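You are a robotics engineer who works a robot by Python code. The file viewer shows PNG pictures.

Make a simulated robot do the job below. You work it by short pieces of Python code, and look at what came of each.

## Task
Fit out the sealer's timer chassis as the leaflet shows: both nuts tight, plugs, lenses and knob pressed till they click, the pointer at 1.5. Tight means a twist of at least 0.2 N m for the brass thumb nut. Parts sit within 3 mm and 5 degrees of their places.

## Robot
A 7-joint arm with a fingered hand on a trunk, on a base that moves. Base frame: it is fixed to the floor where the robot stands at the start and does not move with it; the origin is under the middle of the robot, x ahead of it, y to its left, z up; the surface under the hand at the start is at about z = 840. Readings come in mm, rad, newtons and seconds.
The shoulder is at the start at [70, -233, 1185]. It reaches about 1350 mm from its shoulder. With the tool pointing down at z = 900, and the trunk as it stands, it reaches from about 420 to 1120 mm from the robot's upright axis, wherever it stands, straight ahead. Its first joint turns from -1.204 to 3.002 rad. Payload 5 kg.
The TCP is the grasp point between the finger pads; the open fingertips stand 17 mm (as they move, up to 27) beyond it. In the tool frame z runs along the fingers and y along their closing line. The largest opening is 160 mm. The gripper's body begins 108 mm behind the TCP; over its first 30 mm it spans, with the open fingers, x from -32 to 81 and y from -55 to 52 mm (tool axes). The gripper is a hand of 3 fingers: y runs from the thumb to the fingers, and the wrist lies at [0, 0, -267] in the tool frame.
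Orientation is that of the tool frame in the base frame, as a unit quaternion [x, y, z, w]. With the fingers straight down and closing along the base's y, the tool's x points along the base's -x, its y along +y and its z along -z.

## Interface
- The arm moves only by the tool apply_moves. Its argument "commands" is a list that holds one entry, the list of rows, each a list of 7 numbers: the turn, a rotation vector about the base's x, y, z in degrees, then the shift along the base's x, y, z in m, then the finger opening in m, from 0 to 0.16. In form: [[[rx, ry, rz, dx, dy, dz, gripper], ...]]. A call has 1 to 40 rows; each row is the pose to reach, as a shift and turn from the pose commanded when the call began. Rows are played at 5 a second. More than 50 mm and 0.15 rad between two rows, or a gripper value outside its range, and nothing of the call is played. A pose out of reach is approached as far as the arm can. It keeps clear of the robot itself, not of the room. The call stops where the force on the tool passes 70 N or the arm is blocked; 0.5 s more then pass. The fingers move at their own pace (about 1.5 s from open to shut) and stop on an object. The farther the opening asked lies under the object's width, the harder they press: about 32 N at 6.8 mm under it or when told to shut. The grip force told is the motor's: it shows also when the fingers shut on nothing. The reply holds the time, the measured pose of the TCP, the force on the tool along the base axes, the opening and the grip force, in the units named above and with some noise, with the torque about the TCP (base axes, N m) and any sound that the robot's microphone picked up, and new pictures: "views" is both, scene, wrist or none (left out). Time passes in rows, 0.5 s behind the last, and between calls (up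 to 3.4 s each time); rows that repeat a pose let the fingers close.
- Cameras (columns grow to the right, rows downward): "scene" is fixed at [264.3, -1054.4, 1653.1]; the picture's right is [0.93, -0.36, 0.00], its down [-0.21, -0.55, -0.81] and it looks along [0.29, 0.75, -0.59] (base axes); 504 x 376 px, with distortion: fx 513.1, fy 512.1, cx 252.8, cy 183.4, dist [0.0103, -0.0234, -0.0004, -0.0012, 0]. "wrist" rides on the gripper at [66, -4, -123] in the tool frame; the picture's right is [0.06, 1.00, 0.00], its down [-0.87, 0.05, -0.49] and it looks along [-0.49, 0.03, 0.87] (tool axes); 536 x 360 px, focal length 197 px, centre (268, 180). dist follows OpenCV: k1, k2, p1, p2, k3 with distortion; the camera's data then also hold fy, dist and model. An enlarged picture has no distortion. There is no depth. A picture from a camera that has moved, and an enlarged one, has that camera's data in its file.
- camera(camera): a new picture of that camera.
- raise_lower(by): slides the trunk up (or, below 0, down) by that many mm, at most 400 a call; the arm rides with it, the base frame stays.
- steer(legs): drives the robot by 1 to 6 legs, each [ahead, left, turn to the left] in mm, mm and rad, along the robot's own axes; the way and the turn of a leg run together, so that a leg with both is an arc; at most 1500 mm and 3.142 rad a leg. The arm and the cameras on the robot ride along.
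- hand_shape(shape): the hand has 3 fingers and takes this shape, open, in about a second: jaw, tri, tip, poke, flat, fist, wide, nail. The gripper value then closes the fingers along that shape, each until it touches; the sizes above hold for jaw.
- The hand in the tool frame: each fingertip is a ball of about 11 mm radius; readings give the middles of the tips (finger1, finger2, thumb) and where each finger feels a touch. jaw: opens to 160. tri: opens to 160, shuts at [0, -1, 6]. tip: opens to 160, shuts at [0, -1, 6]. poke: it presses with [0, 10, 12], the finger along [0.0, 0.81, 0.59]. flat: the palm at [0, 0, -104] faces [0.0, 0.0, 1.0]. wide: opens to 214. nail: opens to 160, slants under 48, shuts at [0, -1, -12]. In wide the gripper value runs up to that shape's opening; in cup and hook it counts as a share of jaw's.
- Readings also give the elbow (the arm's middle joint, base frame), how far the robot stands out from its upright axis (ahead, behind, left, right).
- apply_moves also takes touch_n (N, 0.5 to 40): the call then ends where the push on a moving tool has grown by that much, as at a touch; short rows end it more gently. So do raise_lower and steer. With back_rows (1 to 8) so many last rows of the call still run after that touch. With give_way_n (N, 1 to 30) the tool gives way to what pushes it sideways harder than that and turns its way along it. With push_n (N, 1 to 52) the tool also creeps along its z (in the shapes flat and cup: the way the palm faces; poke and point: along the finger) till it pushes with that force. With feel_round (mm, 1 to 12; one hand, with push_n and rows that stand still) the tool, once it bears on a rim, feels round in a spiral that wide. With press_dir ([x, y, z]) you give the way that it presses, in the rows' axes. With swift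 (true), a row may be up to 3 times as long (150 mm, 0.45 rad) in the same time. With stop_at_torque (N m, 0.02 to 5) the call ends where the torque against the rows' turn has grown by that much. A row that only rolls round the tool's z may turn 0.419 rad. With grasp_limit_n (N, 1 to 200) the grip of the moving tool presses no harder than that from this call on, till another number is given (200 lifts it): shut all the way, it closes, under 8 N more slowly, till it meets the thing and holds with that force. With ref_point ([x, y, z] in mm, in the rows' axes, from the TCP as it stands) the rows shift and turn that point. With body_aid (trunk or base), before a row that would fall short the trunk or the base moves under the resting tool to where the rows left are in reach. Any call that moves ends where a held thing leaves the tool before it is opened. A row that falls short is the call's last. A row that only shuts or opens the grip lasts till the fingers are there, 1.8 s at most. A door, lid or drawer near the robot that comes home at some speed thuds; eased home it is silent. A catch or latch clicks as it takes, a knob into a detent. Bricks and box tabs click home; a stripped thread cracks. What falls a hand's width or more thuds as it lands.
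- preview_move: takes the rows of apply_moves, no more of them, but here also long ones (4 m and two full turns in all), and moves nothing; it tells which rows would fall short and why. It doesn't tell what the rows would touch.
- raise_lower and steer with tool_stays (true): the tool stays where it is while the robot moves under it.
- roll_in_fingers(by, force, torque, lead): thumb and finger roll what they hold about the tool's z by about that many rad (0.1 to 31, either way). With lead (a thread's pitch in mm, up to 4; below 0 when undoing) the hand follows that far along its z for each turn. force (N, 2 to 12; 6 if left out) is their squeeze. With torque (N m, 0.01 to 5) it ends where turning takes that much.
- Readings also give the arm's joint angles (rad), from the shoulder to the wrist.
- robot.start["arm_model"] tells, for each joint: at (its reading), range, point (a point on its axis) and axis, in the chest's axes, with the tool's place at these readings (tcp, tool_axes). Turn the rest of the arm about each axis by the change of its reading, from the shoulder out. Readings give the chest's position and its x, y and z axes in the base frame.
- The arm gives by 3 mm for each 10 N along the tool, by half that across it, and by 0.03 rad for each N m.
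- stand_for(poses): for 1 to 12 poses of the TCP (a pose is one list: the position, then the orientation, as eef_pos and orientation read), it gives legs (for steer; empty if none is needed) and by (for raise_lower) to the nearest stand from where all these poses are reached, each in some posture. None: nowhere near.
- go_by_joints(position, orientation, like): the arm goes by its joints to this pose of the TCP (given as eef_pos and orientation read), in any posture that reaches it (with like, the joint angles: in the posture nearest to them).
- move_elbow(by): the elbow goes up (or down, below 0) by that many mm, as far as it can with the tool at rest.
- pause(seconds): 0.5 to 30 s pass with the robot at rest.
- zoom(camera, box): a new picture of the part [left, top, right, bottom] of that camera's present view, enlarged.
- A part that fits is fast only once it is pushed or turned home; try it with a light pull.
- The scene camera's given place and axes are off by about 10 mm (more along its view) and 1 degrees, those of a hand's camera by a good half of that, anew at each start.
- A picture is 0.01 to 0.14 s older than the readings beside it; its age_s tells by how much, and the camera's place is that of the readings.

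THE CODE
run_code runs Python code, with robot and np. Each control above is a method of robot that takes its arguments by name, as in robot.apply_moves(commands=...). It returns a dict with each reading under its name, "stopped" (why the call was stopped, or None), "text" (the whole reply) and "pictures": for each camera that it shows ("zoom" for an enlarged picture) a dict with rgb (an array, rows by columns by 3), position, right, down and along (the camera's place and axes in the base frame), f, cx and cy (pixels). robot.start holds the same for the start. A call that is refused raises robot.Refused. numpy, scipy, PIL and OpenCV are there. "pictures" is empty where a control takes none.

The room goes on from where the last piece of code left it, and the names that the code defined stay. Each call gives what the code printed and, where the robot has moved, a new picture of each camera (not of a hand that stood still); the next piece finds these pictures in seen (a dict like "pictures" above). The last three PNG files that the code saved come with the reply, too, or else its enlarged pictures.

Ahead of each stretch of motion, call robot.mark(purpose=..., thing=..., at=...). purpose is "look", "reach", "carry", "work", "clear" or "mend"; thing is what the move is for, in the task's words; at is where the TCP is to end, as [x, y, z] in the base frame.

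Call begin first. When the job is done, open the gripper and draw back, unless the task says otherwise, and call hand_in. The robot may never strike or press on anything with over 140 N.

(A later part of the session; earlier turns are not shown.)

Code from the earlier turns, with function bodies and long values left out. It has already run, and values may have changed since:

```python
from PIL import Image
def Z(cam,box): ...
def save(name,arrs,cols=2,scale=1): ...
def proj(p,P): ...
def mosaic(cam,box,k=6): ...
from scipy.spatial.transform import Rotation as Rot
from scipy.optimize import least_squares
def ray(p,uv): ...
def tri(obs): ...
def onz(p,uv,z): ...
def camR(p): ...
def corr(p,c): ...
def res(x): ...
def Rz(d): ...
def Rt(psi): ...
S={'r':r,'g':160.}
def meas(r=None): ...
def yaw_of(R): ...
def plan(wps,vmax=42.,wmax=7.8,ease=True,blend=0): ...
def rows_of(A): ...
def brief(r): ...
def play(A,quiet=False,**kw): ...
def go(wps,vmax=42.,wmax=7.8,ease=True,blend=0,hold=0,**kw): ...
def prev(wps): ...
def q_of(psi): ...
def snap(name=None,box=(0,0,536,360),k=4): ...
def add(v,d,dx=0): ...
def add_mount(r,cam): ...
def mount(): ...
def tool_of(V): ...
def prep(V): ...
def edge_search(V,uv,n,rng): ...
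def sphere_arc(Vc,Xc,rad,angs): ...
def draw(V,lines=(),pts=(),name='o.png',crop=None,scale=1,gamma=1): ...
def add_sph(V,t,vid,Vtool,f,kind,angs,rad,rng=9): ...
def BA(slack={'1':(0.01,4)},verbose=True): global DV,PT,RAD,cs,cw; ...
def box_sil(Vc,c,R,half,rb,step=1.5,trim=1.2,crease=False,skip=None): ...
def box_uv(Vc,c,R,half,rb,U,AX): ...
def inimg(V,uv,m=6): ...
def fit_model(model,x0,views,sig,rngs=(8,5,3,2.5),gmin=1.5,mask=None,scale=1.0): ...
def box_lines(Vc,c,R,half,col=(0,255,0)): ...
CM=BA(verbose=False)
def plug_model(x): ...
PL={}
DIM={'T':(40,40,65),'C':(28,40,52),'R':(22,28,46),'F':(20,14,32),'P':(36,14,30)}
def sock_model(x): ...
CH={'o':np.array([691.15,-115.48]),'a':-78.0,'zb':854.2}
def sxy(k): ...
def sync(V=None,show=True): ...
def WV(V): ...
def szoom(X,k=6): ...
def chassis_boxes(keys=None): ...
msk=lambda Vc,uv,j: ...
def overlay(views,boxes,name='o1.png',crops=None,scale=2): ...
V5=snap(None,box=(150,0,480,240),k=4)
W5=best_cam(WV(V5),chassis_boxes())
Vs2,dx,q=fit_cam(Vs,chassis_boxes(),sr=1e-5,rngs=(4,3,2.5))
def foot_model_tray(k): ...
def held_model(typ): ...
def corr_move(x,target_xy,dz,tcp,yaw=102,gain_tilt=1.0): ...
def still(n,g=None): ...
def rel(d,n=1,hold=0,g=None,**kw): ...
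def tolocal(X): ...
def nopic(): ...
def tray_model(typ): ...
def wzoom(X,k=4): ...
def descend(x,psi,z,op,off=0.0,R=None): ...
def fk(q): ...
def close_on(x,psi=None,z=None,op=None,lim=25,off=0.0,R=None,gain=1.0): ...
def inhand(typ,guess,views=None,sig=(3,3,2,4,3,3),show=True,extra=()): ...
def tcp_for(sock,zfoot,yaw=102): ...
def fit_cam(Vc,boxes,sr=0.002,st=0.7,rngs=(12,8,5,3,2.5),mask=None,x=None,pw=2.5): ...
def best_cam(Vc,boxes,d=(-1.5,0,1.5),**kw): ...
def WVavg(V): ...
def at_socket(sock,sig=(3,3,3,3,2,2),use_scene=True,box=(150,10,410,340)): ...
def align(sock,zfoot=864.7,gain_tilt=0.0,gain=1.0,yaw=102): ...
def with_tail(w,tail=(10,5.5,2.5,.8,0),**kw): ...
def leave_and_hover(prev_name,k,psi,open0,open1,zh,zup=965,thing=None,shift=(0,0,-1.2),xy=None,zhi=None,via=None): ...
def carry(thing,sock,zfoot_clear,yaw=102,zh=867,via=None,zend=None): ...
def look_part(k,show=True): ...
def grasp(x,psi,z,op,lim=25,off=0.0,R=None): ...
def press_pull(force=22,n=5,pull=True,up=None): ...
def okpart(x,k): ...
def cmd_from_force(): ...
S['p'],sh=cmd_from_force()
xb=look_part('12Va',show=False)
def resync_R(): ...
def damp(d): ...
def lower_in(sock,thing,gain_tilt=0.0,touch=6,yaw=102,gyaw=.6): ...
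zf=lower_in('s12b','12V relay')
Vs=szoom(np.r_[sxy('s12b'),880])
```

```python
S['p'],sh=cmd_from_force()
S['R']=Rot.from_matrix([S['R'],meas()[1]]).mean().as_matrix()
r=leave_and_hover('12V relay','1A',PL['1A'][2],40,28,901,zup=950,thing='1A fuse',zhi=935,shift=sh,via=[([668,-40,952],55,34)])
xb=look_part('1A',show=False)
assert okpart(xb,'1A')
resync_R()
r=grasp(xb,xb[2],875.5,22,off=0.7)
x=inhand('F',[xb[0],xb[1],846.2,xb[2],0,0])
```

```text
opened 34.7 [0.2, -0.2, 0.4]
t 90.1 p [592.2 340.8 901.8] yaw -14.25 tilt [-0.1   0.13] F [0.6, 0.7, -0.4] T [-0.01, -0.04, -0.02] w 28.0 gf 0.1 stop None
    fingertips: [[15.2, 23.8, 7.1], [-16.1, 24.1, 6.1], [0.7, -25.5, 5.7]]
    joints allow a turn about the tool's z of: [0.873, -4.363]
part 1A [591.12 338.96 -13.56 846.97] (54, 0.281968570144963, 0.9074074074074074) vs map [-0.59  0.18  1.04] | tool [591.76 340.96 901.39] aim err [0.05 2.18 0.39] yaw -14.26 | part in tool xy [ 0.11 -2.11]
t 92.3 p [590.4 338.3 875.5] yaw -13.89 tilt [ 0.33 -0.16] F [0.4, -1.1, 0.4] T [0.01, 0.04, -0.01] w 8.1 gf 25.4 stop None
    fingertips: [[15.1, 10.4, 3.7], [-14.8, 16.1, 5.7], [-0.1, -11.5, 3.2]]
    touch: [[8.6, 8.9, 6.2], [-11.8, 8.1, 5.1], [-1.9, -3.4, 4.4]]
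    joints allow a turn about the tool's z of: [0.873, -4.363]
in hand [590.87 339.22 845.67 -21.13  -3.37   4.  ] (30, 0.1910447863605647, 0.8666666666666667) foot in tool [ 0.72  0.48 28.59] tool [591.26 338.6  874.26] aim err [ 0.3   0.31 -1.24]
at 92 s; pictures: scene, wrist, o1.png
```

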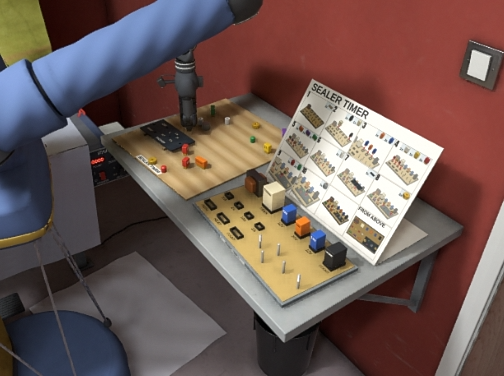

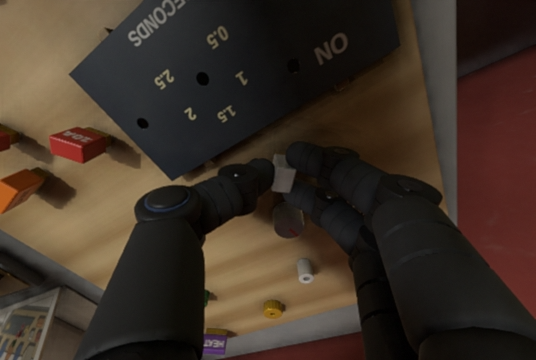

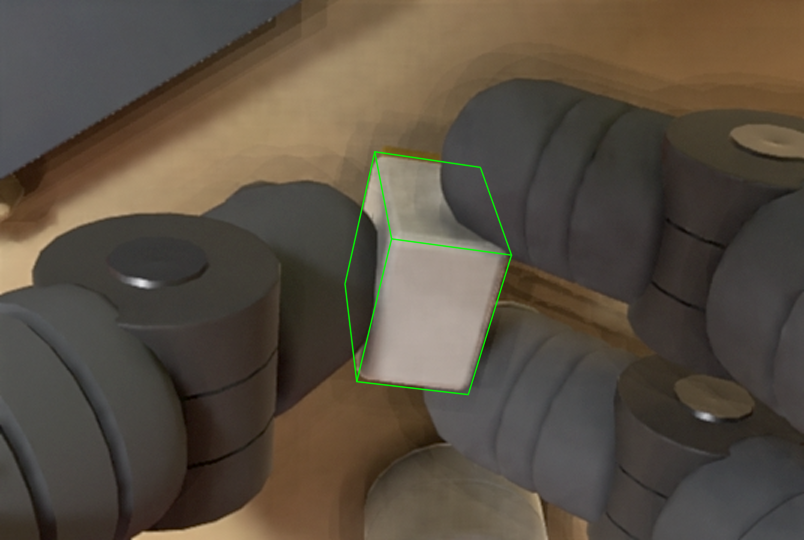

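```python
def tcp_for(sock,zfoot,yaw=102,upright=0.0):
    typ,f,Rp=S['hold']
    Rw=S['R']@Rp; a=np.degrees(np.arctan2(Rw[1,0],Rw[0,0]))
    psi=yaw_of(S['R']); d0=(yaw-psi+180)%360-180; e=(psi-a+45)%90-45
    R=Rz(d0+e)@S['R']
    if upright:
        z=(R@Rp)[:,2];ax=np.cross(z,[0,0,1]);R=Rot.from_rotvec(ax*upright).as_matrix()@R
    return np.r_[sxy(sock),zfoot]-R@f,R
def inhand2(sig=(2,2,2,4,3,3),scene=True):
    typ,f,Rp=S['hold'];hm=held_model(typ)
    c=robot.camera(camera='wrist')['pictures']['wrist'];p,R=tool_of(c)
    V=wzoom(p,k=6);W,p,R=WVavg(V)
    Rw=R@Rp;g=np.r_[p+R@f,np.degrees(np.arctan2(Rw[1,0],Rw[0,0])),np.degrees([-Rw[1,2],Rw[0,2]])]
    return W,p,R,g
S['p']=np.array([590.8,338.4,875.2])
t,R=tcp_for('f1',869,upright=.7)
robot.mark(purpose='carry',thing='1A fuse',at=[float(t[0]),float(t[1]),881.])
r=go([(S['p']+[0,0,30],None,None)],vmax=15)
W,p,R,g=inhand2();hm=held_model('F')
overlay([W],[(hm(g)[0],(0,255,0))],crops=[(0,0,536,360)],scale=2)
```

```text
t 93.6 p [590.8 336.7 904.2] yaw -13.89 tilt [ 0.33 -0.16] F [0.3, -0.2, -0.9] T [0.02, 0.01, -0.02] w 8.3 gf 17.4 stop None
    fingertips: [[14.7, 10.4, 4.1], [-14.8, 16.1, 5.7], [-0.9, -12.1, 2.7]]
    touch: [[8.2, 10.5, 5.5], [-12.0, 8.0, 6.1], [-1.6, -4.0, 4.3]]
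    joints allow a turn about the tool's z of: [0.873, -4.538]
at 94 s; pictures: scene, wrist, o1.png
```

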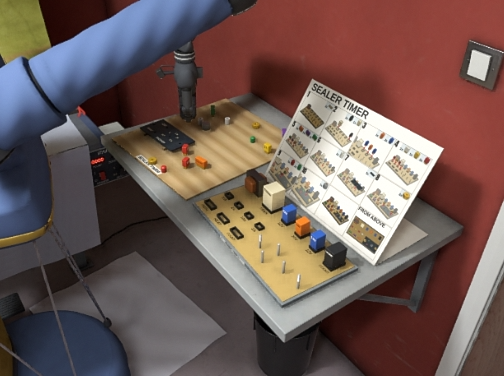

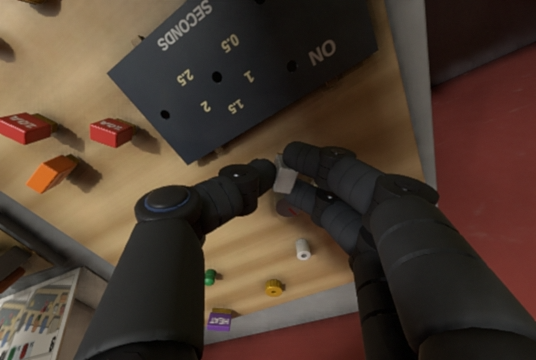

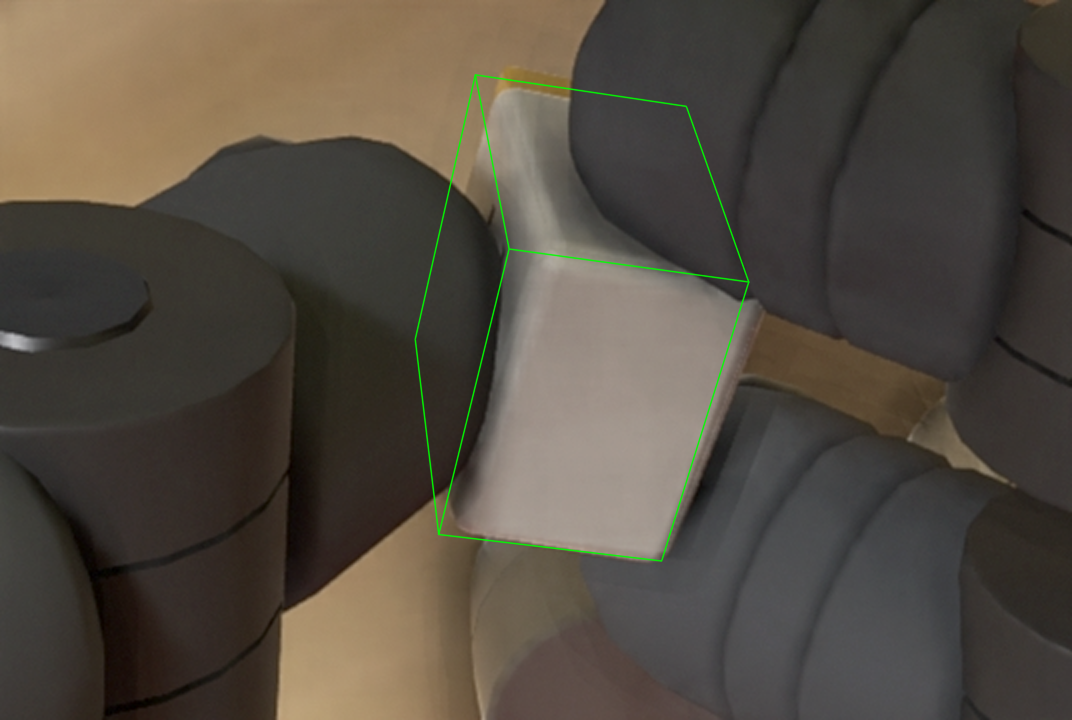

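```python
def finger_spheres(p,R,ft=None):
    ft=np.array(S['r']['fingertips'] if ft is None else ft,float);out=[]
    for i,t in enumerate(ft):
        w=abs(t[1])
        if i<2: a=np.array([0,np.interp(w,[10,28.5,41,90],[21,18.7,16.8,5]),np.interp(w,[10,28.5,41,90],[-14.5,-18.2,-21.5,-26])]);b=np.array([0,np.interp(w,[10,28.5,41,90],[39,31,24.6,-5]),np.interp(w,[10,28.5,41,90],[-52,-57.7,-62,-65])]);r=(9.8,11,12)
        else: a=np.array([0,np.interp(w,[10,28.5,43,92],[-12.5,-10.1,-8,2]),-22.8]);b=np.array([0,np.interp(w,[10,28.5,43,92],[-34,-29.6,-26,-5]),-61.5]);r=(11.5,12,13.5)
        for s in np.linspace(0,1,6): out.append((*(p+R@(t+a*s)),r[0]+(r[1]-r[0])*s))
        for s in np.linspace(0,1,9)[1:]: out.append((*(p+R@(t+a+(b-a)*s)),r[1]+(r[2]-r[1])*s))
    return np.array(out)
def visible(Vc,X,sph,margin=0.6):
    o=Vc['position'];D=X-o;Ln=np.linalg.norm(D,axis=1);D=D/Ln[:,None]
    Cc=sph[:,:3]-o;t=D@Cc.T;t=np.minimum(t,Ln[:,None]-0.5)
    d=np.linalg.norm(Cc[None]-t[...,None]*D[:,None],axis=2)
    return (d>sph[:,3]+margin).all(1)
def box_edges(Vc,c,R,half,rb,skip,crease):
    h=np.array(half)-rb;o=R.T@(Vc['position']-c);U=[];AX=[];K=[]
    for ax in range(3):
        a,b=[i for i in range(3) if i!=ax]
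        for sa in(-1,1):
            for sb in(-1,1):
                fa=sa*o[a]>h[a];fb=sb*o[b]>h[b]
                if (fa!=fb or (crease and fa and fb)) and not(skip and skip(ax,a,sa,b,sb)):
                    n=max(2,int(2*(h[ax]-.8)/.8))
                    for t in np.linspace(-1,1,n)*(1-.8/h[ax]):
                        u=np.zeros(3);u[ax]=t;u[a]=sa;u[b]=sb;U.append(u);AX.append(ax);K.append(fa and fb)
    return np.array(U),np.array(AX),np.array(K)
def box_uv2(Vc,c,R,half,rb,U,AX,K):
    h=np.array(half)-rb;X=c+(U*h)@R.T;D=R.T[AX]
    N=np.cross(X-Vc['position'],D);N/=np.linalg.norm(N,axis=1)[:,None];N*=np.sign(((X-c)*N).sum(1))[:,None]
    E=U.copy();E[np.arange(len(U)),AX]=0;N=np.where(K[:,None],E@R.T/np.sqrt(2),N)
    X=X+N*rb;uv=proj(Vc,X);t=proj(Vc,X+D*.2)-uv;t/=np.linalg.norm(t,axis=1)[:,None]+1e-9
    return uv,np.c_[-t[:,1],t[:,0]],X
def in_box_shadow(Vc,X,c,R,half):
    o=R.T@(Vc['position']-c);Q=(X-c)@R;D=Q-o;D[np.abs(D)<1e-9]=1e-9
    t1=(-half-o)/D;t2=(half-o)/D;tn=np.minimum(t1,t2).max(1);tf=np.maximum(t1,t2).min(1)
    return (tn<tf)&(tn<0.999)
def fit_held(typ,x0,views,sig,sph,rngs=(14,9,5,3,2.5),prior=None):
    model=held_model(typ);x=np.array(x0,float);x0=np.array(x0 if prior is None else prior,float);sig=np.array(sig,float)
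    for rng in rngs:
        data=[];m=model(x)
        for Vc in views:
            sc=Vc['f']/np.linalg.norm(m[0][0]-Vc['position'])/6.0
            for j,(c,R,half,rb,skip) in enumerate(m):
                U,AX,K=box_edges(Vc,c,R,half,rb,skip,j==0);uv,n,X=box_uv2(Vc,c,R,half,rb,U,AX,K)
                ok=inimg(Vc,uv)&visible(Vc,X,sph)
                if j==1: ok&=~in_box_shadow(Vc,X,m[0][0],m[0][1],m[0][2]+.15)
                if ok.sum()<2: continue
                e,g=edge_search(Vc,uv[ok],n[ok],max(2,rng*sc));k=g>0.8
                data.append((Vc,j,U[ok][k],AX[ok][k],K[ok][k],e[k],max(sc,.6)))
        def res(x):
            m=model(x);r=[(x-x0)/sig*2]
            for Vc,j,U,AX,K,e,sc in data:
                if len(U):
                    uv,n,_=box_uv2(Vc,*m[j][:4],U,AX,K);r.append(((uv-e)*n).sum(1)/sc*np.where(K,.35,1))
            return np.concatenate(r)
        s=least_squares(res,x,loss='cauchy',f_scale=max(0.7,rng/4));x=s.x
    rr=np.abs(s.fun[6:])
    return x,(len(rr),round(float(np.median(rr)),2),round(float((rr<1.2).mean()),2)),data
def set_hold(typ,x,p,R): S['hold']=(typ,R.T@(x[:3]-p),R.T@held_model(typ)(x)[0][1])
sph=finger_spheres(p,R)
x,q,dat=fit_held('F',g+[0,0,0,-3,0,0],[W],(2,2,1.5,5,4,4),sph);print(g,x,q)
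draw(W,sum([box_lines(W,*b[:3]) for b in hm(x)],[]),pts=[(d[5],(255,0,0)) for d in dat if len(d[5])],scale=2,name='o1.png')
set_hold('F',x,p,R)
```

```text
[589.27 337.86 875.65 -21.17  -3.3    4.14] [589.54 338.02 878.03 -25.97  -5.05   1.55] (89, 0.24, 1.0)
at 94 s; pictures: o1.png
```

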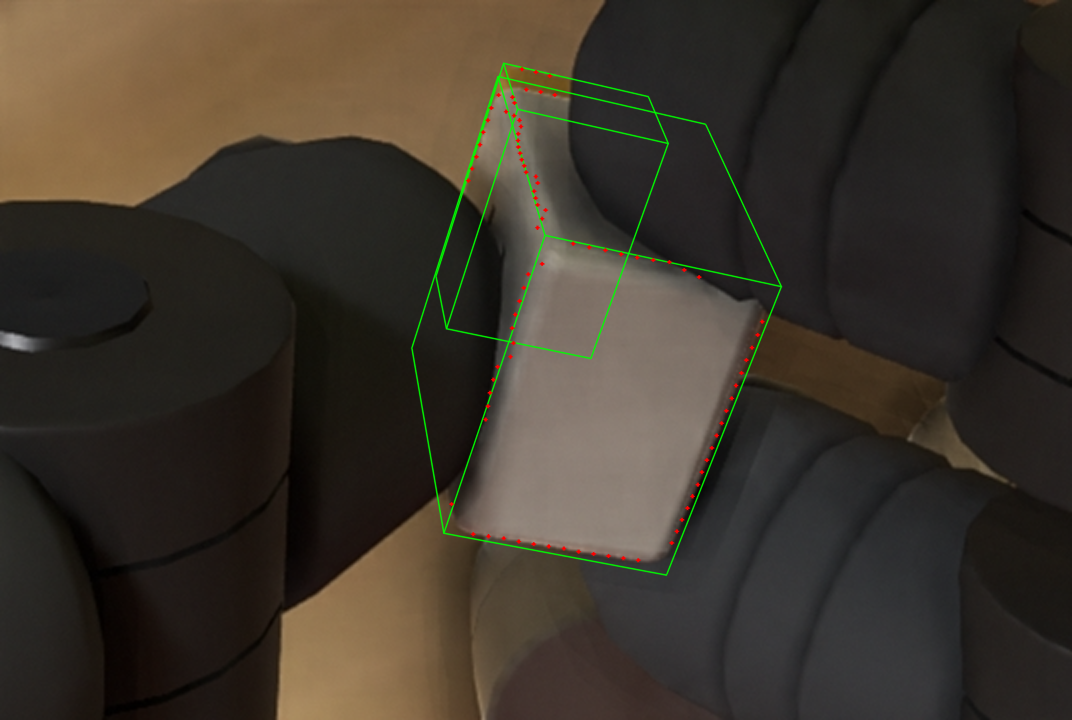

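```python
def carry(thing,sock,zfoot_clear,yaw=102,zh=867,via=None,zend=None,upright=0.0,vmax=42):
    typ,f,Rp=S['hold'];t,R=tcp_for(sock,zh,yaw,upright);p=S['p'].copy();zc=zfoot_clear+f[2]
    ze=zc if zend is None else zend+f[2]
    robot.mark(purpose='carry',thing=thing,at=[float(t[0]),float(t[1]),float(t[2]-15)])
    w=[([p[0],p[1],max(zc,p[2]+.1)],None,None)]+[([v[0],v[1],zc],v[2],None) for v in(via or [])]+[([t[0],t[1],ze],R,None),(t,R,None)]
    return play(with_tail(w,blend=.6,vmax=vmax))
def at_socket(sock,sig=(2,2,2,4,3,3),box=(150,10,410,340),rngs=(14,9,5,3,2.5)):
    typ,f,Rp=S['hold'];hm=held_model(typ)
    V=snap(None,box=box,k=4);W0,p,R=WVavg(V)
    W=best_cam(W0,chassis_boxes())
    Rd=camR(W)@camR(W0).T
    p=W['position']+Rd@(p-W0['position']);R=Rd@R
    V6=wzoom(p-[0,0,8],k=6);prep(V6);W6=dict(W);W6.update({k:V6[k] for k in('rgb','sm','f','cx','cy')})
    Rw=R@Rp;a=np.degrees(np.arctan2(Rw[1,0],Rw[0,0]));tl=np.degrees([-Rw[1,2],Rw[0,2]])
    g=np.r_[p+R@f,a,tl];sph=finger_spheres(p,R)
    Vs=szoom(np.r_[sxy(sock),880]);Vs,dx,q=fit_cam(Vs,chassis_boxes(),sr=1e-5,st=1.0,rngs=(4,3,2.5))
    xw,qw,_=fit_held(typ,g,[W6],sig,sph,rngs)
    x,q,dat=fit_held(typ,xw,[W6,Vs],sig,sph,(10,6,4,2.5),prior=g)
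    print(' pred',g,'\n wrist',xw,qw,'\n both ',x,q,'scene shift',dx[3:],'\n off',x[:2]-sxy(sock),'tool',p,'aim err',p-S['p'])
    ims=[]
    for Vc,hw,sc in((W6,180,2),(Vs,90,4)):
        u=proj(Vc,x[:3]+[0,0,10]) if Vc is Vs else np.array([268,180])
        ln=sum([box_lines(Vc,*b[:3]) for b in hm(x)],[])+box_lines(Vc,*chassis_boxes([sock])[0][:3],(255,0,0))
        ims.append(draw(Vc,ln,pts=[(d[5],(255,255,0)) for d in dat if d[0] is Vc and len(d[5])],name=None,crop=(u[0]-hw,u[1]-hw,u[0]+hw,u[1]+hw),scale=sc,gamma=.75))
    save('o1.png',ims)
    S['p']=p;S['held_x']=x;set_hold(typ,x,p,R);S['W']=W;S['Vs']=Vs;S['W6']=W6
    return x
S['hold']=('F',S['hold'][1]+[0,0,1.0],S['hold'][2])
r=carry('1A fuse','f1',905,zh=868,upright=.8,via=[(575,-20,Rz(85)@S['R'])])
x=at_socket('f1')
```

```text
t 98.7 p [ 631.  -180.3  894. ] yaw 113.84 tilt [-4.15 -1.13] F [0.2, 0.0, -0.1] T [-0.02, 0.01, 0.01] w 7.0 gf 25.2 stop None
    fingertips: [[14.7, 10.4, 4.1], [-15.4, 14.0, 5.7], [0.0, -13.2, 3.6]]
    touch: [[8.0, 9.2, 5.8], [-12.1, 8.1, 4.8], [-2.1, -3.4, 4.2]]
    joints allow a turn about the tool's z of: [3.665, -2.269]
 cam fit: rot [-0.02  0.04 -0.06] shift(base) [0.01 0.23 0.4 ] (347, 0.25, 0.94)
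 pred [ 628.88 -181.24  867.25  101.72    0.66   -0.92] 
 wrist [ 628.46 -180.7   867.16  101.46    0.39   -0.83] (99, 0.23, 0.98) 
 both  [ 628.27 -180.51  866.38  101.67   -0.15   -1.19] (138, 0.34, 0.94) scene shift [ 0.1   0.01 -0.61] 
 off [-0.68 -1.72] tool [ 631.32 -180.02  894.33] aim err [-0.02 -2.6  -0.75]
at 99 s; pictures: scene, wrist, o1.png
```

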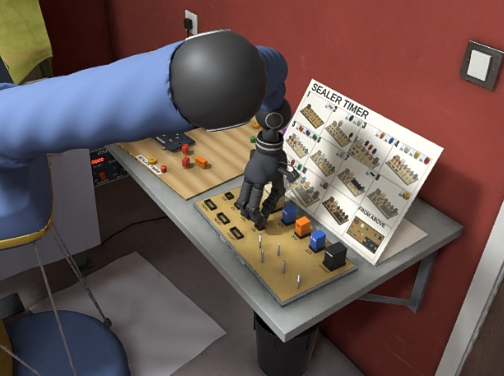

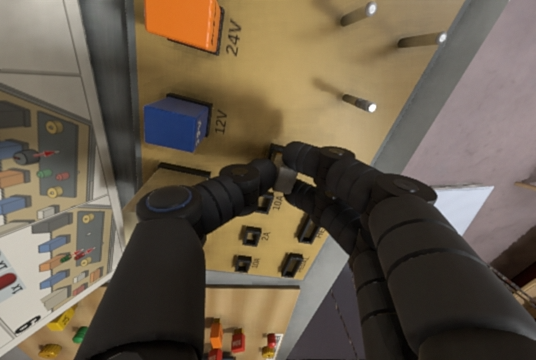

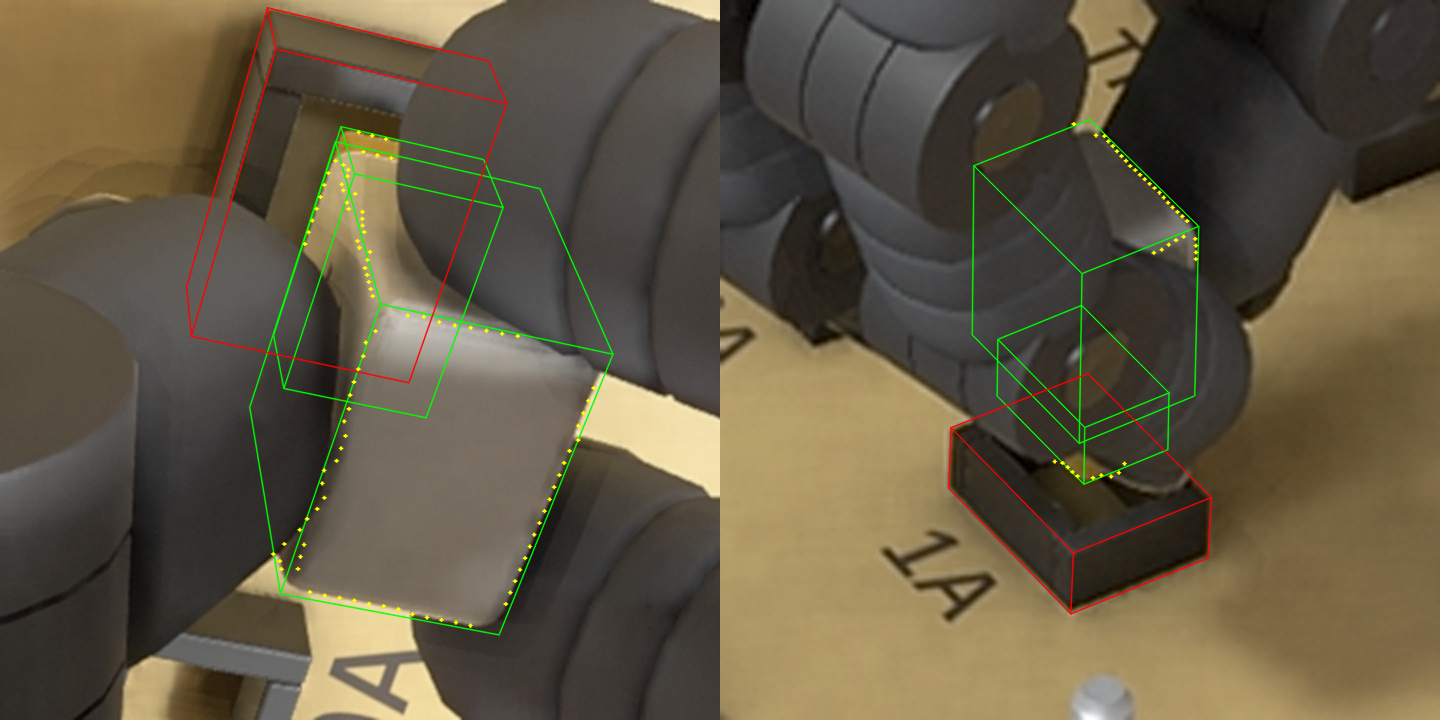

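```python
zf=lower_in('f1','1A fuse',touch=5)
if zf<859: press_pull(force=18)
Vs=szoom(np.r_[sxy('f1'),880]);V=wzoom(S['p'],k=4);save('vs.png',[Vs['rgb'],V['rgb']])
```

```text
t 100.5 p [ 632.4 -177.9  886.6] yaw 113.84 tilt [-4.09 -1.03] F [-0.2, 0.9, -1.2] T [0.0, 0.01, 0.03] w 6.7 gf 24.8 stop stopped in row 6: the force on the tool changed by as much as was asked; the commanded pose now lies on the row's line, as far along as the tool got
    fingertips: [[14.6, 10.4, 3.9], [-15.4, 14.0, 5.7], [0.0, -13.2, 3.6]]
    touch: [[7.7, 7.8, 5.7], [-12.3, 8.3, 5.4], [-1.8, -4.3, 3.9]]
    joints allow a turn about the tool's z of: [3.665, -2.269]
    stopped in row 6: the force on the tool changed by as much as was asked; the commanded pose now lies on the row's line, as far along as the tool got
foot at 858.5 (rim 862.2, home 852.2)
t 101.8 p [ 632.7 -178.4  879.1] yaw 114.25 tilt [-4.02 -0.95] F [-0.1, 0.4, 14.3] T [0.01, 0.08, 0.02] w 7.4 gf 25.1 stop None
    mean force: [-0.22, 0.42, 10.42]
    fingertips: [[14.6, 10.4, 3.9], [-15.4, 14.0, 5.7], [-0.8, -12.3, 3.2]]
    touch: [[8.7, 8.1, 4.8], [-12.6, 7.6, 5.8], [-1.8, -3.6, 4.3]]
    joints allow a turn about the tool's z of: [3.665, -2.269]
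    heard: snap
foot at 851.0 snap True
t 102.8 p [ 633.2 -179.   880.2] yaw 114.41 tilt [-3.89 -1.17] F [2.1, -1.0, -7.0] T [-0.03, -0.07, -0.01] w 7.1 gf 24.7 stop None
    mean force: [2.16, -0.64, -6.41]
    fingertips: [[14.6, 10.4, 3.9], [-15.4, 14.0, 5.7], [-0.3, -12.9, 4.4]]
    touch: [[8.0, 8.4, 4.6], [-12.1, 6.9, 4.6], [-1.8, -3.5, 4.0]]
    joints allow a turn about the tool's z of: [3.665, -2.269]
rise 1.1 pull -6.41
at 103 s; pictures: scene, wrist, vs.png
```

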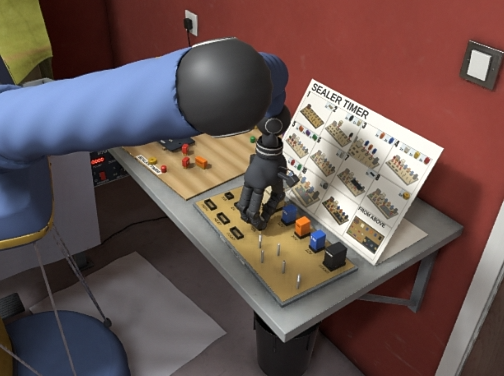

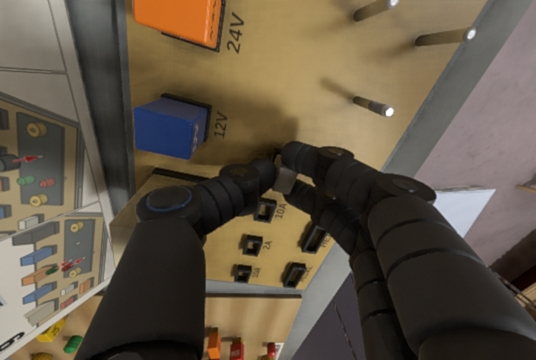

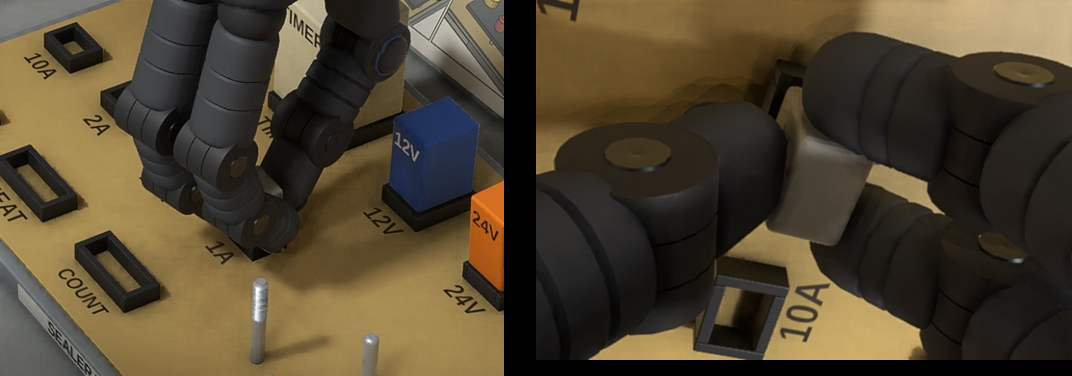

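```python
W,p,R=WVavg(V)
X,e=tri([(W,(101,153)),(Vs,(323,143))]);print('thumb dist',R.T@(X-p),e)
X,e=tri([(W,(1021-536,69)),(Vs,(213,226))]);print('f1 dist',R.T@(X-p),e)
c=robot.camera(camera='wrist')['pictures']['wrist'];Wc_,_,_=WVavg(c)
X,e=tri([(Wc_,(163,200)),(Vs,(391,52))]);print('thumb mid',R.T@(X-p),e)
sph=finger_spheres(p,R)
draw(Vs,[(sphere_arc(Vs,s[:3],s[3],np.arange(0,361,10))[0],(0,255,0)) for s in sph[28:]],scale=2.5,name='o1.png',gamma=.7)
# obstacles as boxes in the chassis frame: (u0,u1,v0,v1,top)
OB={'core':(-114,-54,-10,10,51.5),'coil':(-101,-66,-29,29,44),'timer':(-20,20,-20,20,63),'12a':(56,78,-14,14,44),'24':(112,134,-14,14,44),'12b':(168,190,-14,14,44),'blk':(226,254,-20,20,50),'1A':(39,59,-81,-67,30)}
def clearance(p,R,ft,skip=()):
    sph=finger_spheres(p,R,ft);Lc=np.c_[(sph[:,:2]-CH['o'])@Rz(CH['a'])[:2,:2],sph[:,2]-CH['zb']];out={}
    for k,(u0,u1,v0,v1,t) in OB.items():
        if k in skip: continue
        d=np.linalg.norm(Lc-np.clip(Lc,[u0,v0,-9],[u1,v1,t]),axis=1)-sph[:,3]
        if d.min()<12: out[k]=round(float(d.min()),1)
    return out
def ft_for(w): h=(w+21.8)/2; return [[15,h,6],[-15,h,6],[0,-h,4]]
def lean(psi,a,b=0): return Rt(psi)@Rot.from_euler('xy',[a,b],degrees=True).as_matrix()
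for sock in('f10b','f2','f10a'):
    for a in(0,5,8):
        R=lean(102,a);f=Rt(102)@np.array([0,0,29.]);tp=np.r_[sxy(sock),852.2]-f
        print(sock,a,R[:,2],'shut',clearance(tp,R,ft_for(8)),'open16',clearance(tp,R,ft_for(16)))
```

```text
thumb dist [  7.56 -25.83 -12.88] [np.float64(2.012702669116132), np.float64(2.012702669116144)]
f1 dist [15.13 37.03 -1.88] [np.float64(7.747462995248018), np.float64(7.7474629952481475)]
thumb mid [  8.75 -57.84 -45.36] [np.float64(0.34456184437868936), np.float64(0.34456184437870646)]
f10b 0 [ 0.  0. -1.] shut {'timer': 2.8} open16 {'timer': 0.0}
f10b 5 [ 0.09  0.02 -1.  ] shut {'timer': 7.8} open16 {'timer': 5.1}
f10b 8 [ 0.14  0.03 -0.99] shut {'timer': 10.7} open16 {'timer': 7.8}
f2 0 [ 0.  0. -1.] shut {} open16 {'coil': 11.3}
f2 5 [ 0.09  0.02 -1.  ] shut {} open16 {}
f2 8 [ 0.14  0.03 -0.99] shut {} open16 {}
f10a 0 [ 0.  0. -1.] shut {'coil': 4.8} open16 {'coil': 1.7}
f10a 5 [ 0.09  0.02 -1.  ] shut {'coil': 7.8} open16 {'coil': 5.0}
f10a 8 [ 0.14  0.03 -0.99] shut {'coil': 9.7} open16 {'coil': 6.6}
at 103 s; pictures: o1.png
```

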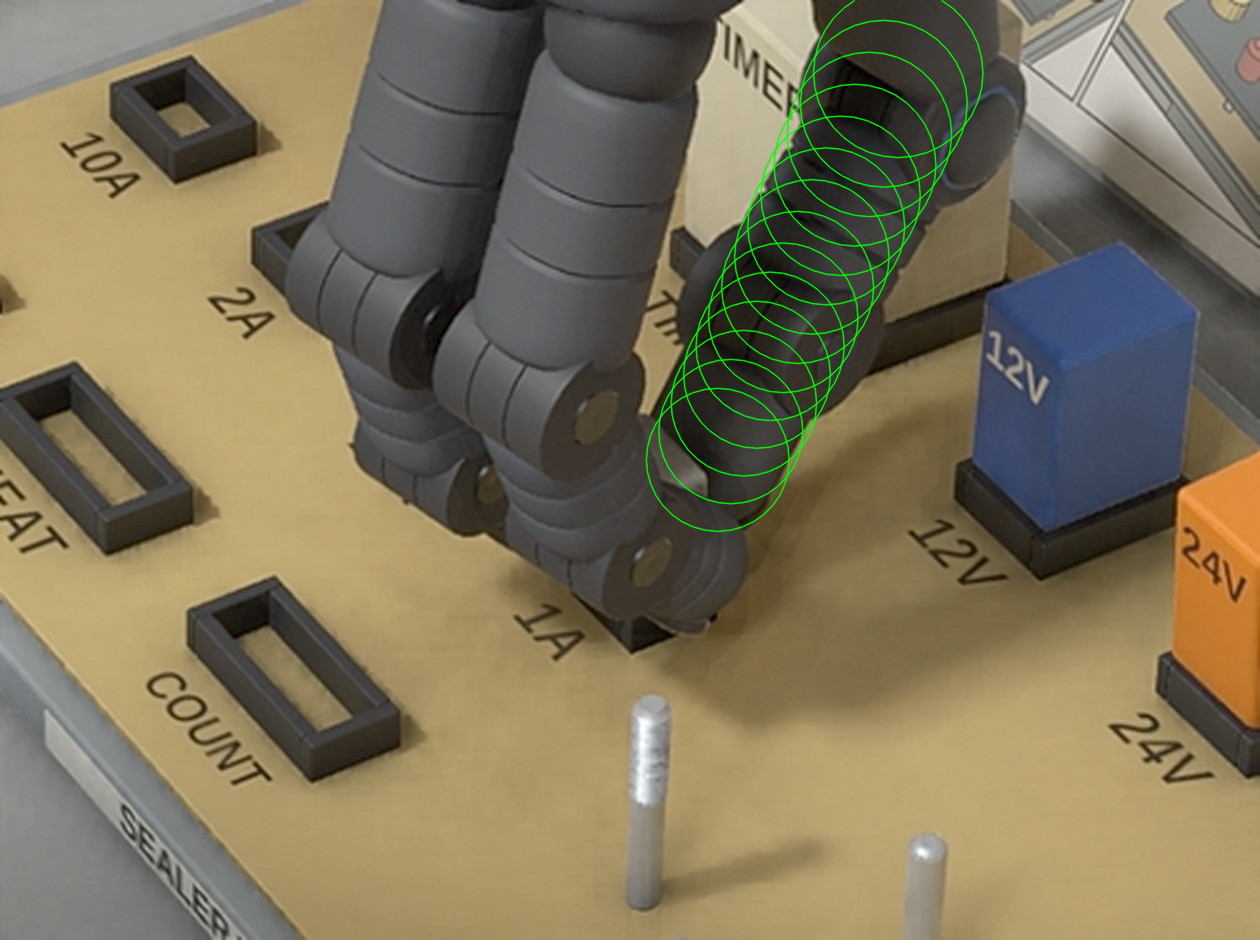

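```python
p,R=WVavg(V)[1:]
def on_tool_x(Vc,uv,xx,p,R):
    o,d=ray(Vc,uv);o=R.T@(o-p);d=R.T@d;return o+d*(xx-o[0])/d[0]
for n,xx,a,b in(('thumb dist',11.5,(W,(101,153)),(333,142)),('thumb mid',14.5,(Wc_,(163,200)),(394,52)),('f1 dist',26,(W,(485,69)),(261,225))):
    print(n,on_tool_x(a[0],a[1],xx,p,R),on_tool_x(Vs,b,xx,p,R))
print('f1 mid',on_tool_x(Vs,(238,167),27,p,R))
pT,RT=tool_of(V5);pT=pT+W5['position']-WV(V5)['position']
print('w37 thumb mid',on_tool_x(W5,(165-200,800),14.5,pT,RT),on_tool_x(Vs2,(410,4),14.5,pT,RT))
nopic()
```

```text
thumb dist [ 11.5  -25.83 -16.27] [ 11.5  -24.37 -17.86]
thumb mid [ 14.5  -53.4  -52.38] [ 14.5  -51.84 -51.42]
f1 dist [ 26.    30.36 -10.24] [ 26.    31.44 -12.36]
f1 mid [ 27.    49.91 -49.73]
w37 thumb mid [ 14.5  -61.88 -53.28] [ 14.5  -59.96 -54.9 ]
at 103 s; pictures: none, as the robot has not moved
```

```python
def finger_spheres(p,R,ft=None):
    ft=np.array(S['r']['fingertips'] if ft is None else ft,float);out=[];I=np.interp
    for i,t in enumerate(ft):
        w=abs(t[1])
        if i<2: k=[10.4,28.5,41,90];a=np.array([0,I(w,k,[20.5,18.7,16.8,5]),I(w,k,[-15.3,-18.2,-21.5,-26])]);b=np.array([0,I(w,k,[39.5,31,24.6,-5]),I(w,k,[-53.7,-57.7,-62,-65])]);r=(9.8,11,12)
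        else: k=[12.5,28.5,43,92];a=np.array([0,I(w,k,[-12.5,-10.1,-8,2]),I(w,k,[-20.7,-22.6,-23,-24])]);b=np.array([0,I(w,k,[-40,-32.5,-27,-5]),I(w,k,[-55.7,-58,-60,-65])]);r=(11.5,12,13.5)
        for s in np.linspace(0,1,6): out.append((*(p+R@(t+a*s)),r[0]+(r[1]-r[0])*s))
        for s in np.linspace(0,1,9)[1:]: out.append((*(p+R@(t+a+(b-a)*s)),r[1]+(r[2]-r[1])*s))
    return np.array(out)
for sock in('f10b','f2','f10a'):
  for psi,aa in((102,(0,5,8)),(-78,(0,-4,-7,-10))):
    for a in aa:
        R=lean(psi,a);tp=np.r_[sxy(sock),852.2+30]-R[:,1]*0.7*np.array([1,1,0])
        print(sock,psi,a,'top leans to v %.2f'%(-R[:,2]@Rz(CH['a'])[:,1]),'shut',clearance(tp,R,ft_for(9)),'open16',clearance(tp,R,ft_for(16)))
# coil outline check
cb=lambda o:(np.r_[CH['o']+Rz(CH['a'])[:2,:2]@[(o[0]+o[1])/2,(o[2]+o[3])/2],CH['zb']+o[4]/2],Rz(CH['a']),np.array([(o[1]-o[0])/2,(o[3]-o[2])/2,o[4]/2]))
ims=[draw(CM[v],box_lines(CM[v],*cb(OB['coil']))+box_lines(CM[v],*cb(OB['core']),(255,0,0)),name=None,crop=c,scale=2.5) for v,c in(('SC',(280,0,520,240)),('WC',(1330,480,1570,720)))]
save('o1.png',ims)
```

```text
f10b 102 0 top leans to v 0.00 shut {'timer': -2.9} open16 {'timer': -4.7}
f10b 102 5 top leans to v -0.09 shut {'timer': 2.0} open16 {'timer': 0.5}
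f10b 102 8 top leans to v -0.14 shut {'timer': 5.0} open16 {'timer': 3.7}
f10b -78 0 top leans to v 0.00 shut {'timer': -4.1} open16 {'timer': -5.4}
f10b -78 -4 top leans to v -0.07 shut {'timer': -0.3} open16 {'timer': -2.2}
f10b -78 -7 top leans to v -0.12 shut {'timer': 2.3} open16 {'timer': 0.6}
f10b -78 -10 top leans to v -0.17 shut {'timer': 5.0} open16 {'timer': 2.9}
f2 102 0 top leans to v 0.00 shut {'coil': 11.3} open16 {'core': 11.4, 'coil': 10.4}
f2 102 5 top leans to v -0.09 shut {} open16 {}
f2 102 8 top leans to v -0.14 shut {} open16 {}
f2 -78 0 top leans to v 0.00 shut {'core': 9.9, 'coil': -3.1, 'timer': 2.5} open16 {'core': 7.9, 'coil': -4.6, 'timer': 1.9}
f2 -78 -4 top leans to v -0.07 shut {'coil': -0.9, 'timer': 4.9} open16 {'core': 11.2, 'coil': -3.3, 'timer': 3.6}
f2 -78 -7 top leans to v -0.12 shut {'coil': 0.4, 'timer': 6.7} open16 {'coil': -1.7, 'timer': 5.5}
f2 -78 -10 top leans to v -0.17 shut {'coil': 2.0, 'timer': 8.9} open16 {'coil': -0.6, 'timer': 7.2}
f10a 102 0 top leans to v 0.00 shut {'core': 11.7, 'coil': 1.8} open16 {'core': 10.3, 'coil': -0.0}
f10a 102 5 top leans to v -0.09 shut {'coil': 5.3} open16 {'coil': 3.2}
f10a 102 8 top leans to v -0.14 shut {'coil': 7.1} open16 {'coil': 5.2}
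f10a -78 0 top leans to v 0.00 shut {'core': 9.9, 'coil': -4.2} open16 {'core': 7.9, 'coil': -6.0}
f10a -78 -4 top leans to v -0.07 shut {'coil': -1.7} open16 {'core': 11.2, 'coil': -4.4}
f10a -78 -7 top leans to v -0.12 shut {'coil': -0.3} open16 {'coil': -2.6}
f10a -78 -10 top leans to v -0.17 shut {'coil': 1.3} open16 {'coil': -1.4}
at 103 s; pictures: o1.png
```

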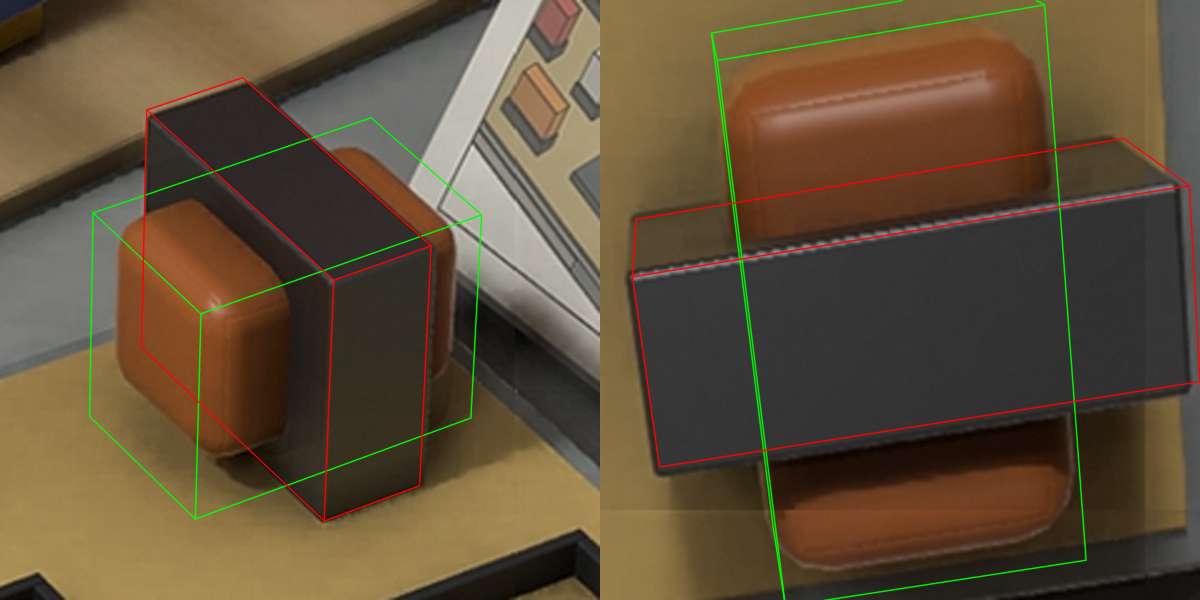

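```python
OB['coil']=(-100,-67,-26.5,26.5,42)
S['p'],sh=cmd_from_force()
S['R']=Rot.from_matrix([S['R'],meas()[1]]).mean().as_matrix()
print(clearance(meas()[0],meas()[1],ft_for(22),skip=('1A',)))
psiC=PL['10Aa'][2]+180-90-22.5;RC=lean(psiC,-2.5);print(psiC)
PIN=np.array([7.5,0.5,0])
xy=(np.r_[PL['10Aa'][:2],0]-RC@PIN)[:2]
Rplace=lean(-78+180-90-22.5,-2.5)
print('place',clearance(np.r_[sxy('f10b'),882.4]-Rplace@PIN,Rplace,ft_for(26)))
r=leave_and_hover('1A fuse','10Aa',RC,22,29,901,zup=925,thing='10A fuse',zhi=925,shift=sh,xy=xy,via=[([570,-60,930],115,26)])
xb=look_part('10Aa')
```

```text
{'timer': 6.0, '12a': 9.6}
123.78164524112111
place {'timer': 8.5, '1A': -3.1}
opened 17.0 [0.7, -1.3, 0.0]
t 107.3 p [541.5 214.6 901.3] yaw 123.54 tilt [-2.09 -1.22] F [0.1, -0.4, 0.0] T [0.0, 0.02, 0.0] w 27.7 gf 0.0 stop None
    fingertips: [[14.8, 23.7, 6.1], [-15.5, 24.3, 6.6], [0.1, -26.9, 4.7]]
    joints allow a turn about the tool's z of: [3.142, -2.793]
part 10Aa [546.13 207.69  56.46 846.47] (54, 0.20310859782283658, 0.9259259259259259) vs map [-0.15 -0.    0.18] | tool [541.8  214.78 901.27] aim err [-0.71  0.59  0.27] yaw 123.51 | part in tool xy [ 8.34 -0.04]
at 107 s; pictures: scene, wrist, o1.png
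```

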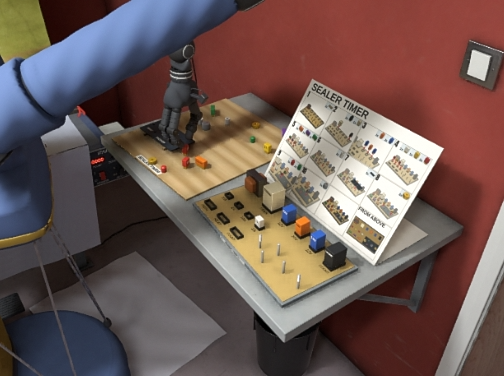

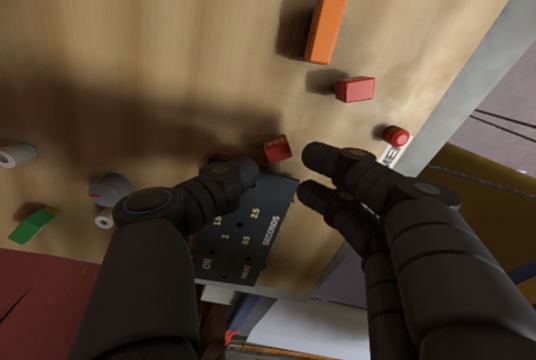

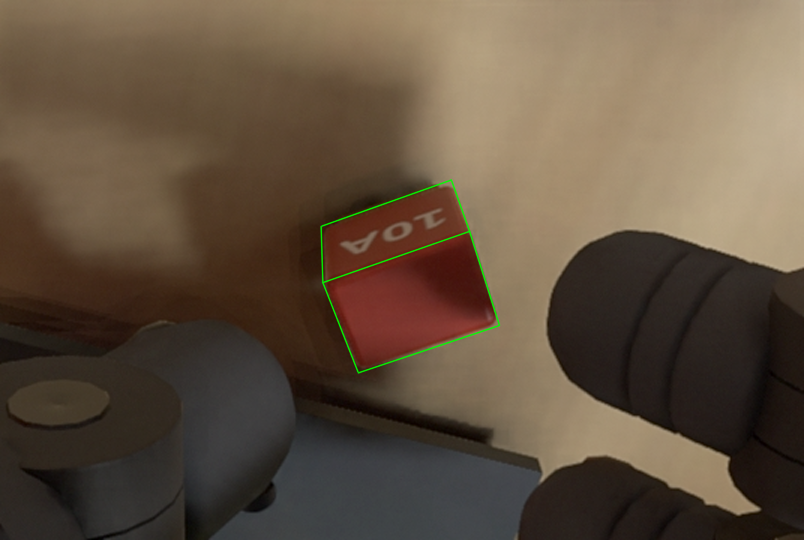

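```python
def grasp(x,psi,z,op,lim=25,off=0.0,R=None,pin=None,extra=0):
    R=Rt(psi) if R is None else R
    pin=np.array([0,off,0.]) if pin is None else pin
    t=np.array([x[0],x[1],z])-(R@pin)*np.array([1,1,0])
    dz=S['p'][2]-z;rv=Rot.from_matrix(R@S['R'].T).as_rotvec();rows=[]
    for f,fl in((.25,.7),(.58,1),(.82,1),(.95,1),(1,1)):
        rows.append([*(S['p'][:2]+fl*(t[:2]-S['p'][:2])),S['p'][2]-f*dz,*(rv*fl),S['g']+(op-S['g'])*f])
    rows+=[rows[-1][:6]+[0]]*(1+extra)
    return play(np.array(rows),grasp_limit_n=lim)
def inhand(typ,guess,sig=(2,2,1.0,5,3,3)):
    c=robot.camera(camera='wrist')['pictures']['wrist'];p,R=tool_of(c)
    V=wzoom(np.array(guess[:3])+[0,0,DIM[typ][2]*.7],k=6 if typ=='F' else 4);W,p,R=WVavg(V)
    sph=finger_spheres(p,R);best=None
    for a,b in((0,0),(1.5,0),(-1.5,0),(0,1.5),(0,-1.5)):
        x,q,dat=fit_held(typ,np.array(guess)+[a,b,0,0,0,0],[W],sig,sph,prior=guess)
        if best is None or q[0]*q[2]>best[1][0]*best[1][2]: best=(x,q,dat)
    x,q,dat=best;set_hold(typ,x,p,R)
    print('in hand',x,q,'foot in tool',S['hold'][1],'tool',p,'aim err',p-S['p'])
    draw(W,sum([box_lines(W,*b[:3]) for b in held_model(typ)(x)],[]),pts=[(d[5],(255,255,0)) for d in dat if len(d[5])],scale=1.5,name='o1.png',gamma=.75)
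    S['p']=(S['p']+p)/2
    return x
resync_R()
RC=lean(xb[2]+90-22.5,-2.5)
r=grasp(xb,None,876.4,25,lim=12,R=RC,pin=PIN)
x=inhand('F',[xb[0],xb[1],846.2,xb[2],0,0])
```

```text
t 109.5 p [541.7 214.1 877.4] yaw 123.89 tilt [-2.35 -1.48] F [0.8, 0.2, 0.0] T [0.01, 0.0, -0.02] w 10.0 gf 7.0 stop None
    fingertips: [[14.9, 17.9, 6.5], [-15.1, 10.2, 7.4], [-0.4, -20.1, 5.1]]
    touch: [[9.9, 9.1, 5.4], -, [3.9, -9.9, 6.4]]
    joints allow a turn about the tool's z of: [3.316, -2.793]
in hand [546.86 207.34 848.92  56.49   0.27   0.72] (168, 0.25, 0.95) foot in tool [ 8.04 -1.59 27.86] tool [542.2  213.83 876.84] aim err [-0.15 -0.36  0.44]
at 109 s; pictures: scene, wrist, o1.png
```

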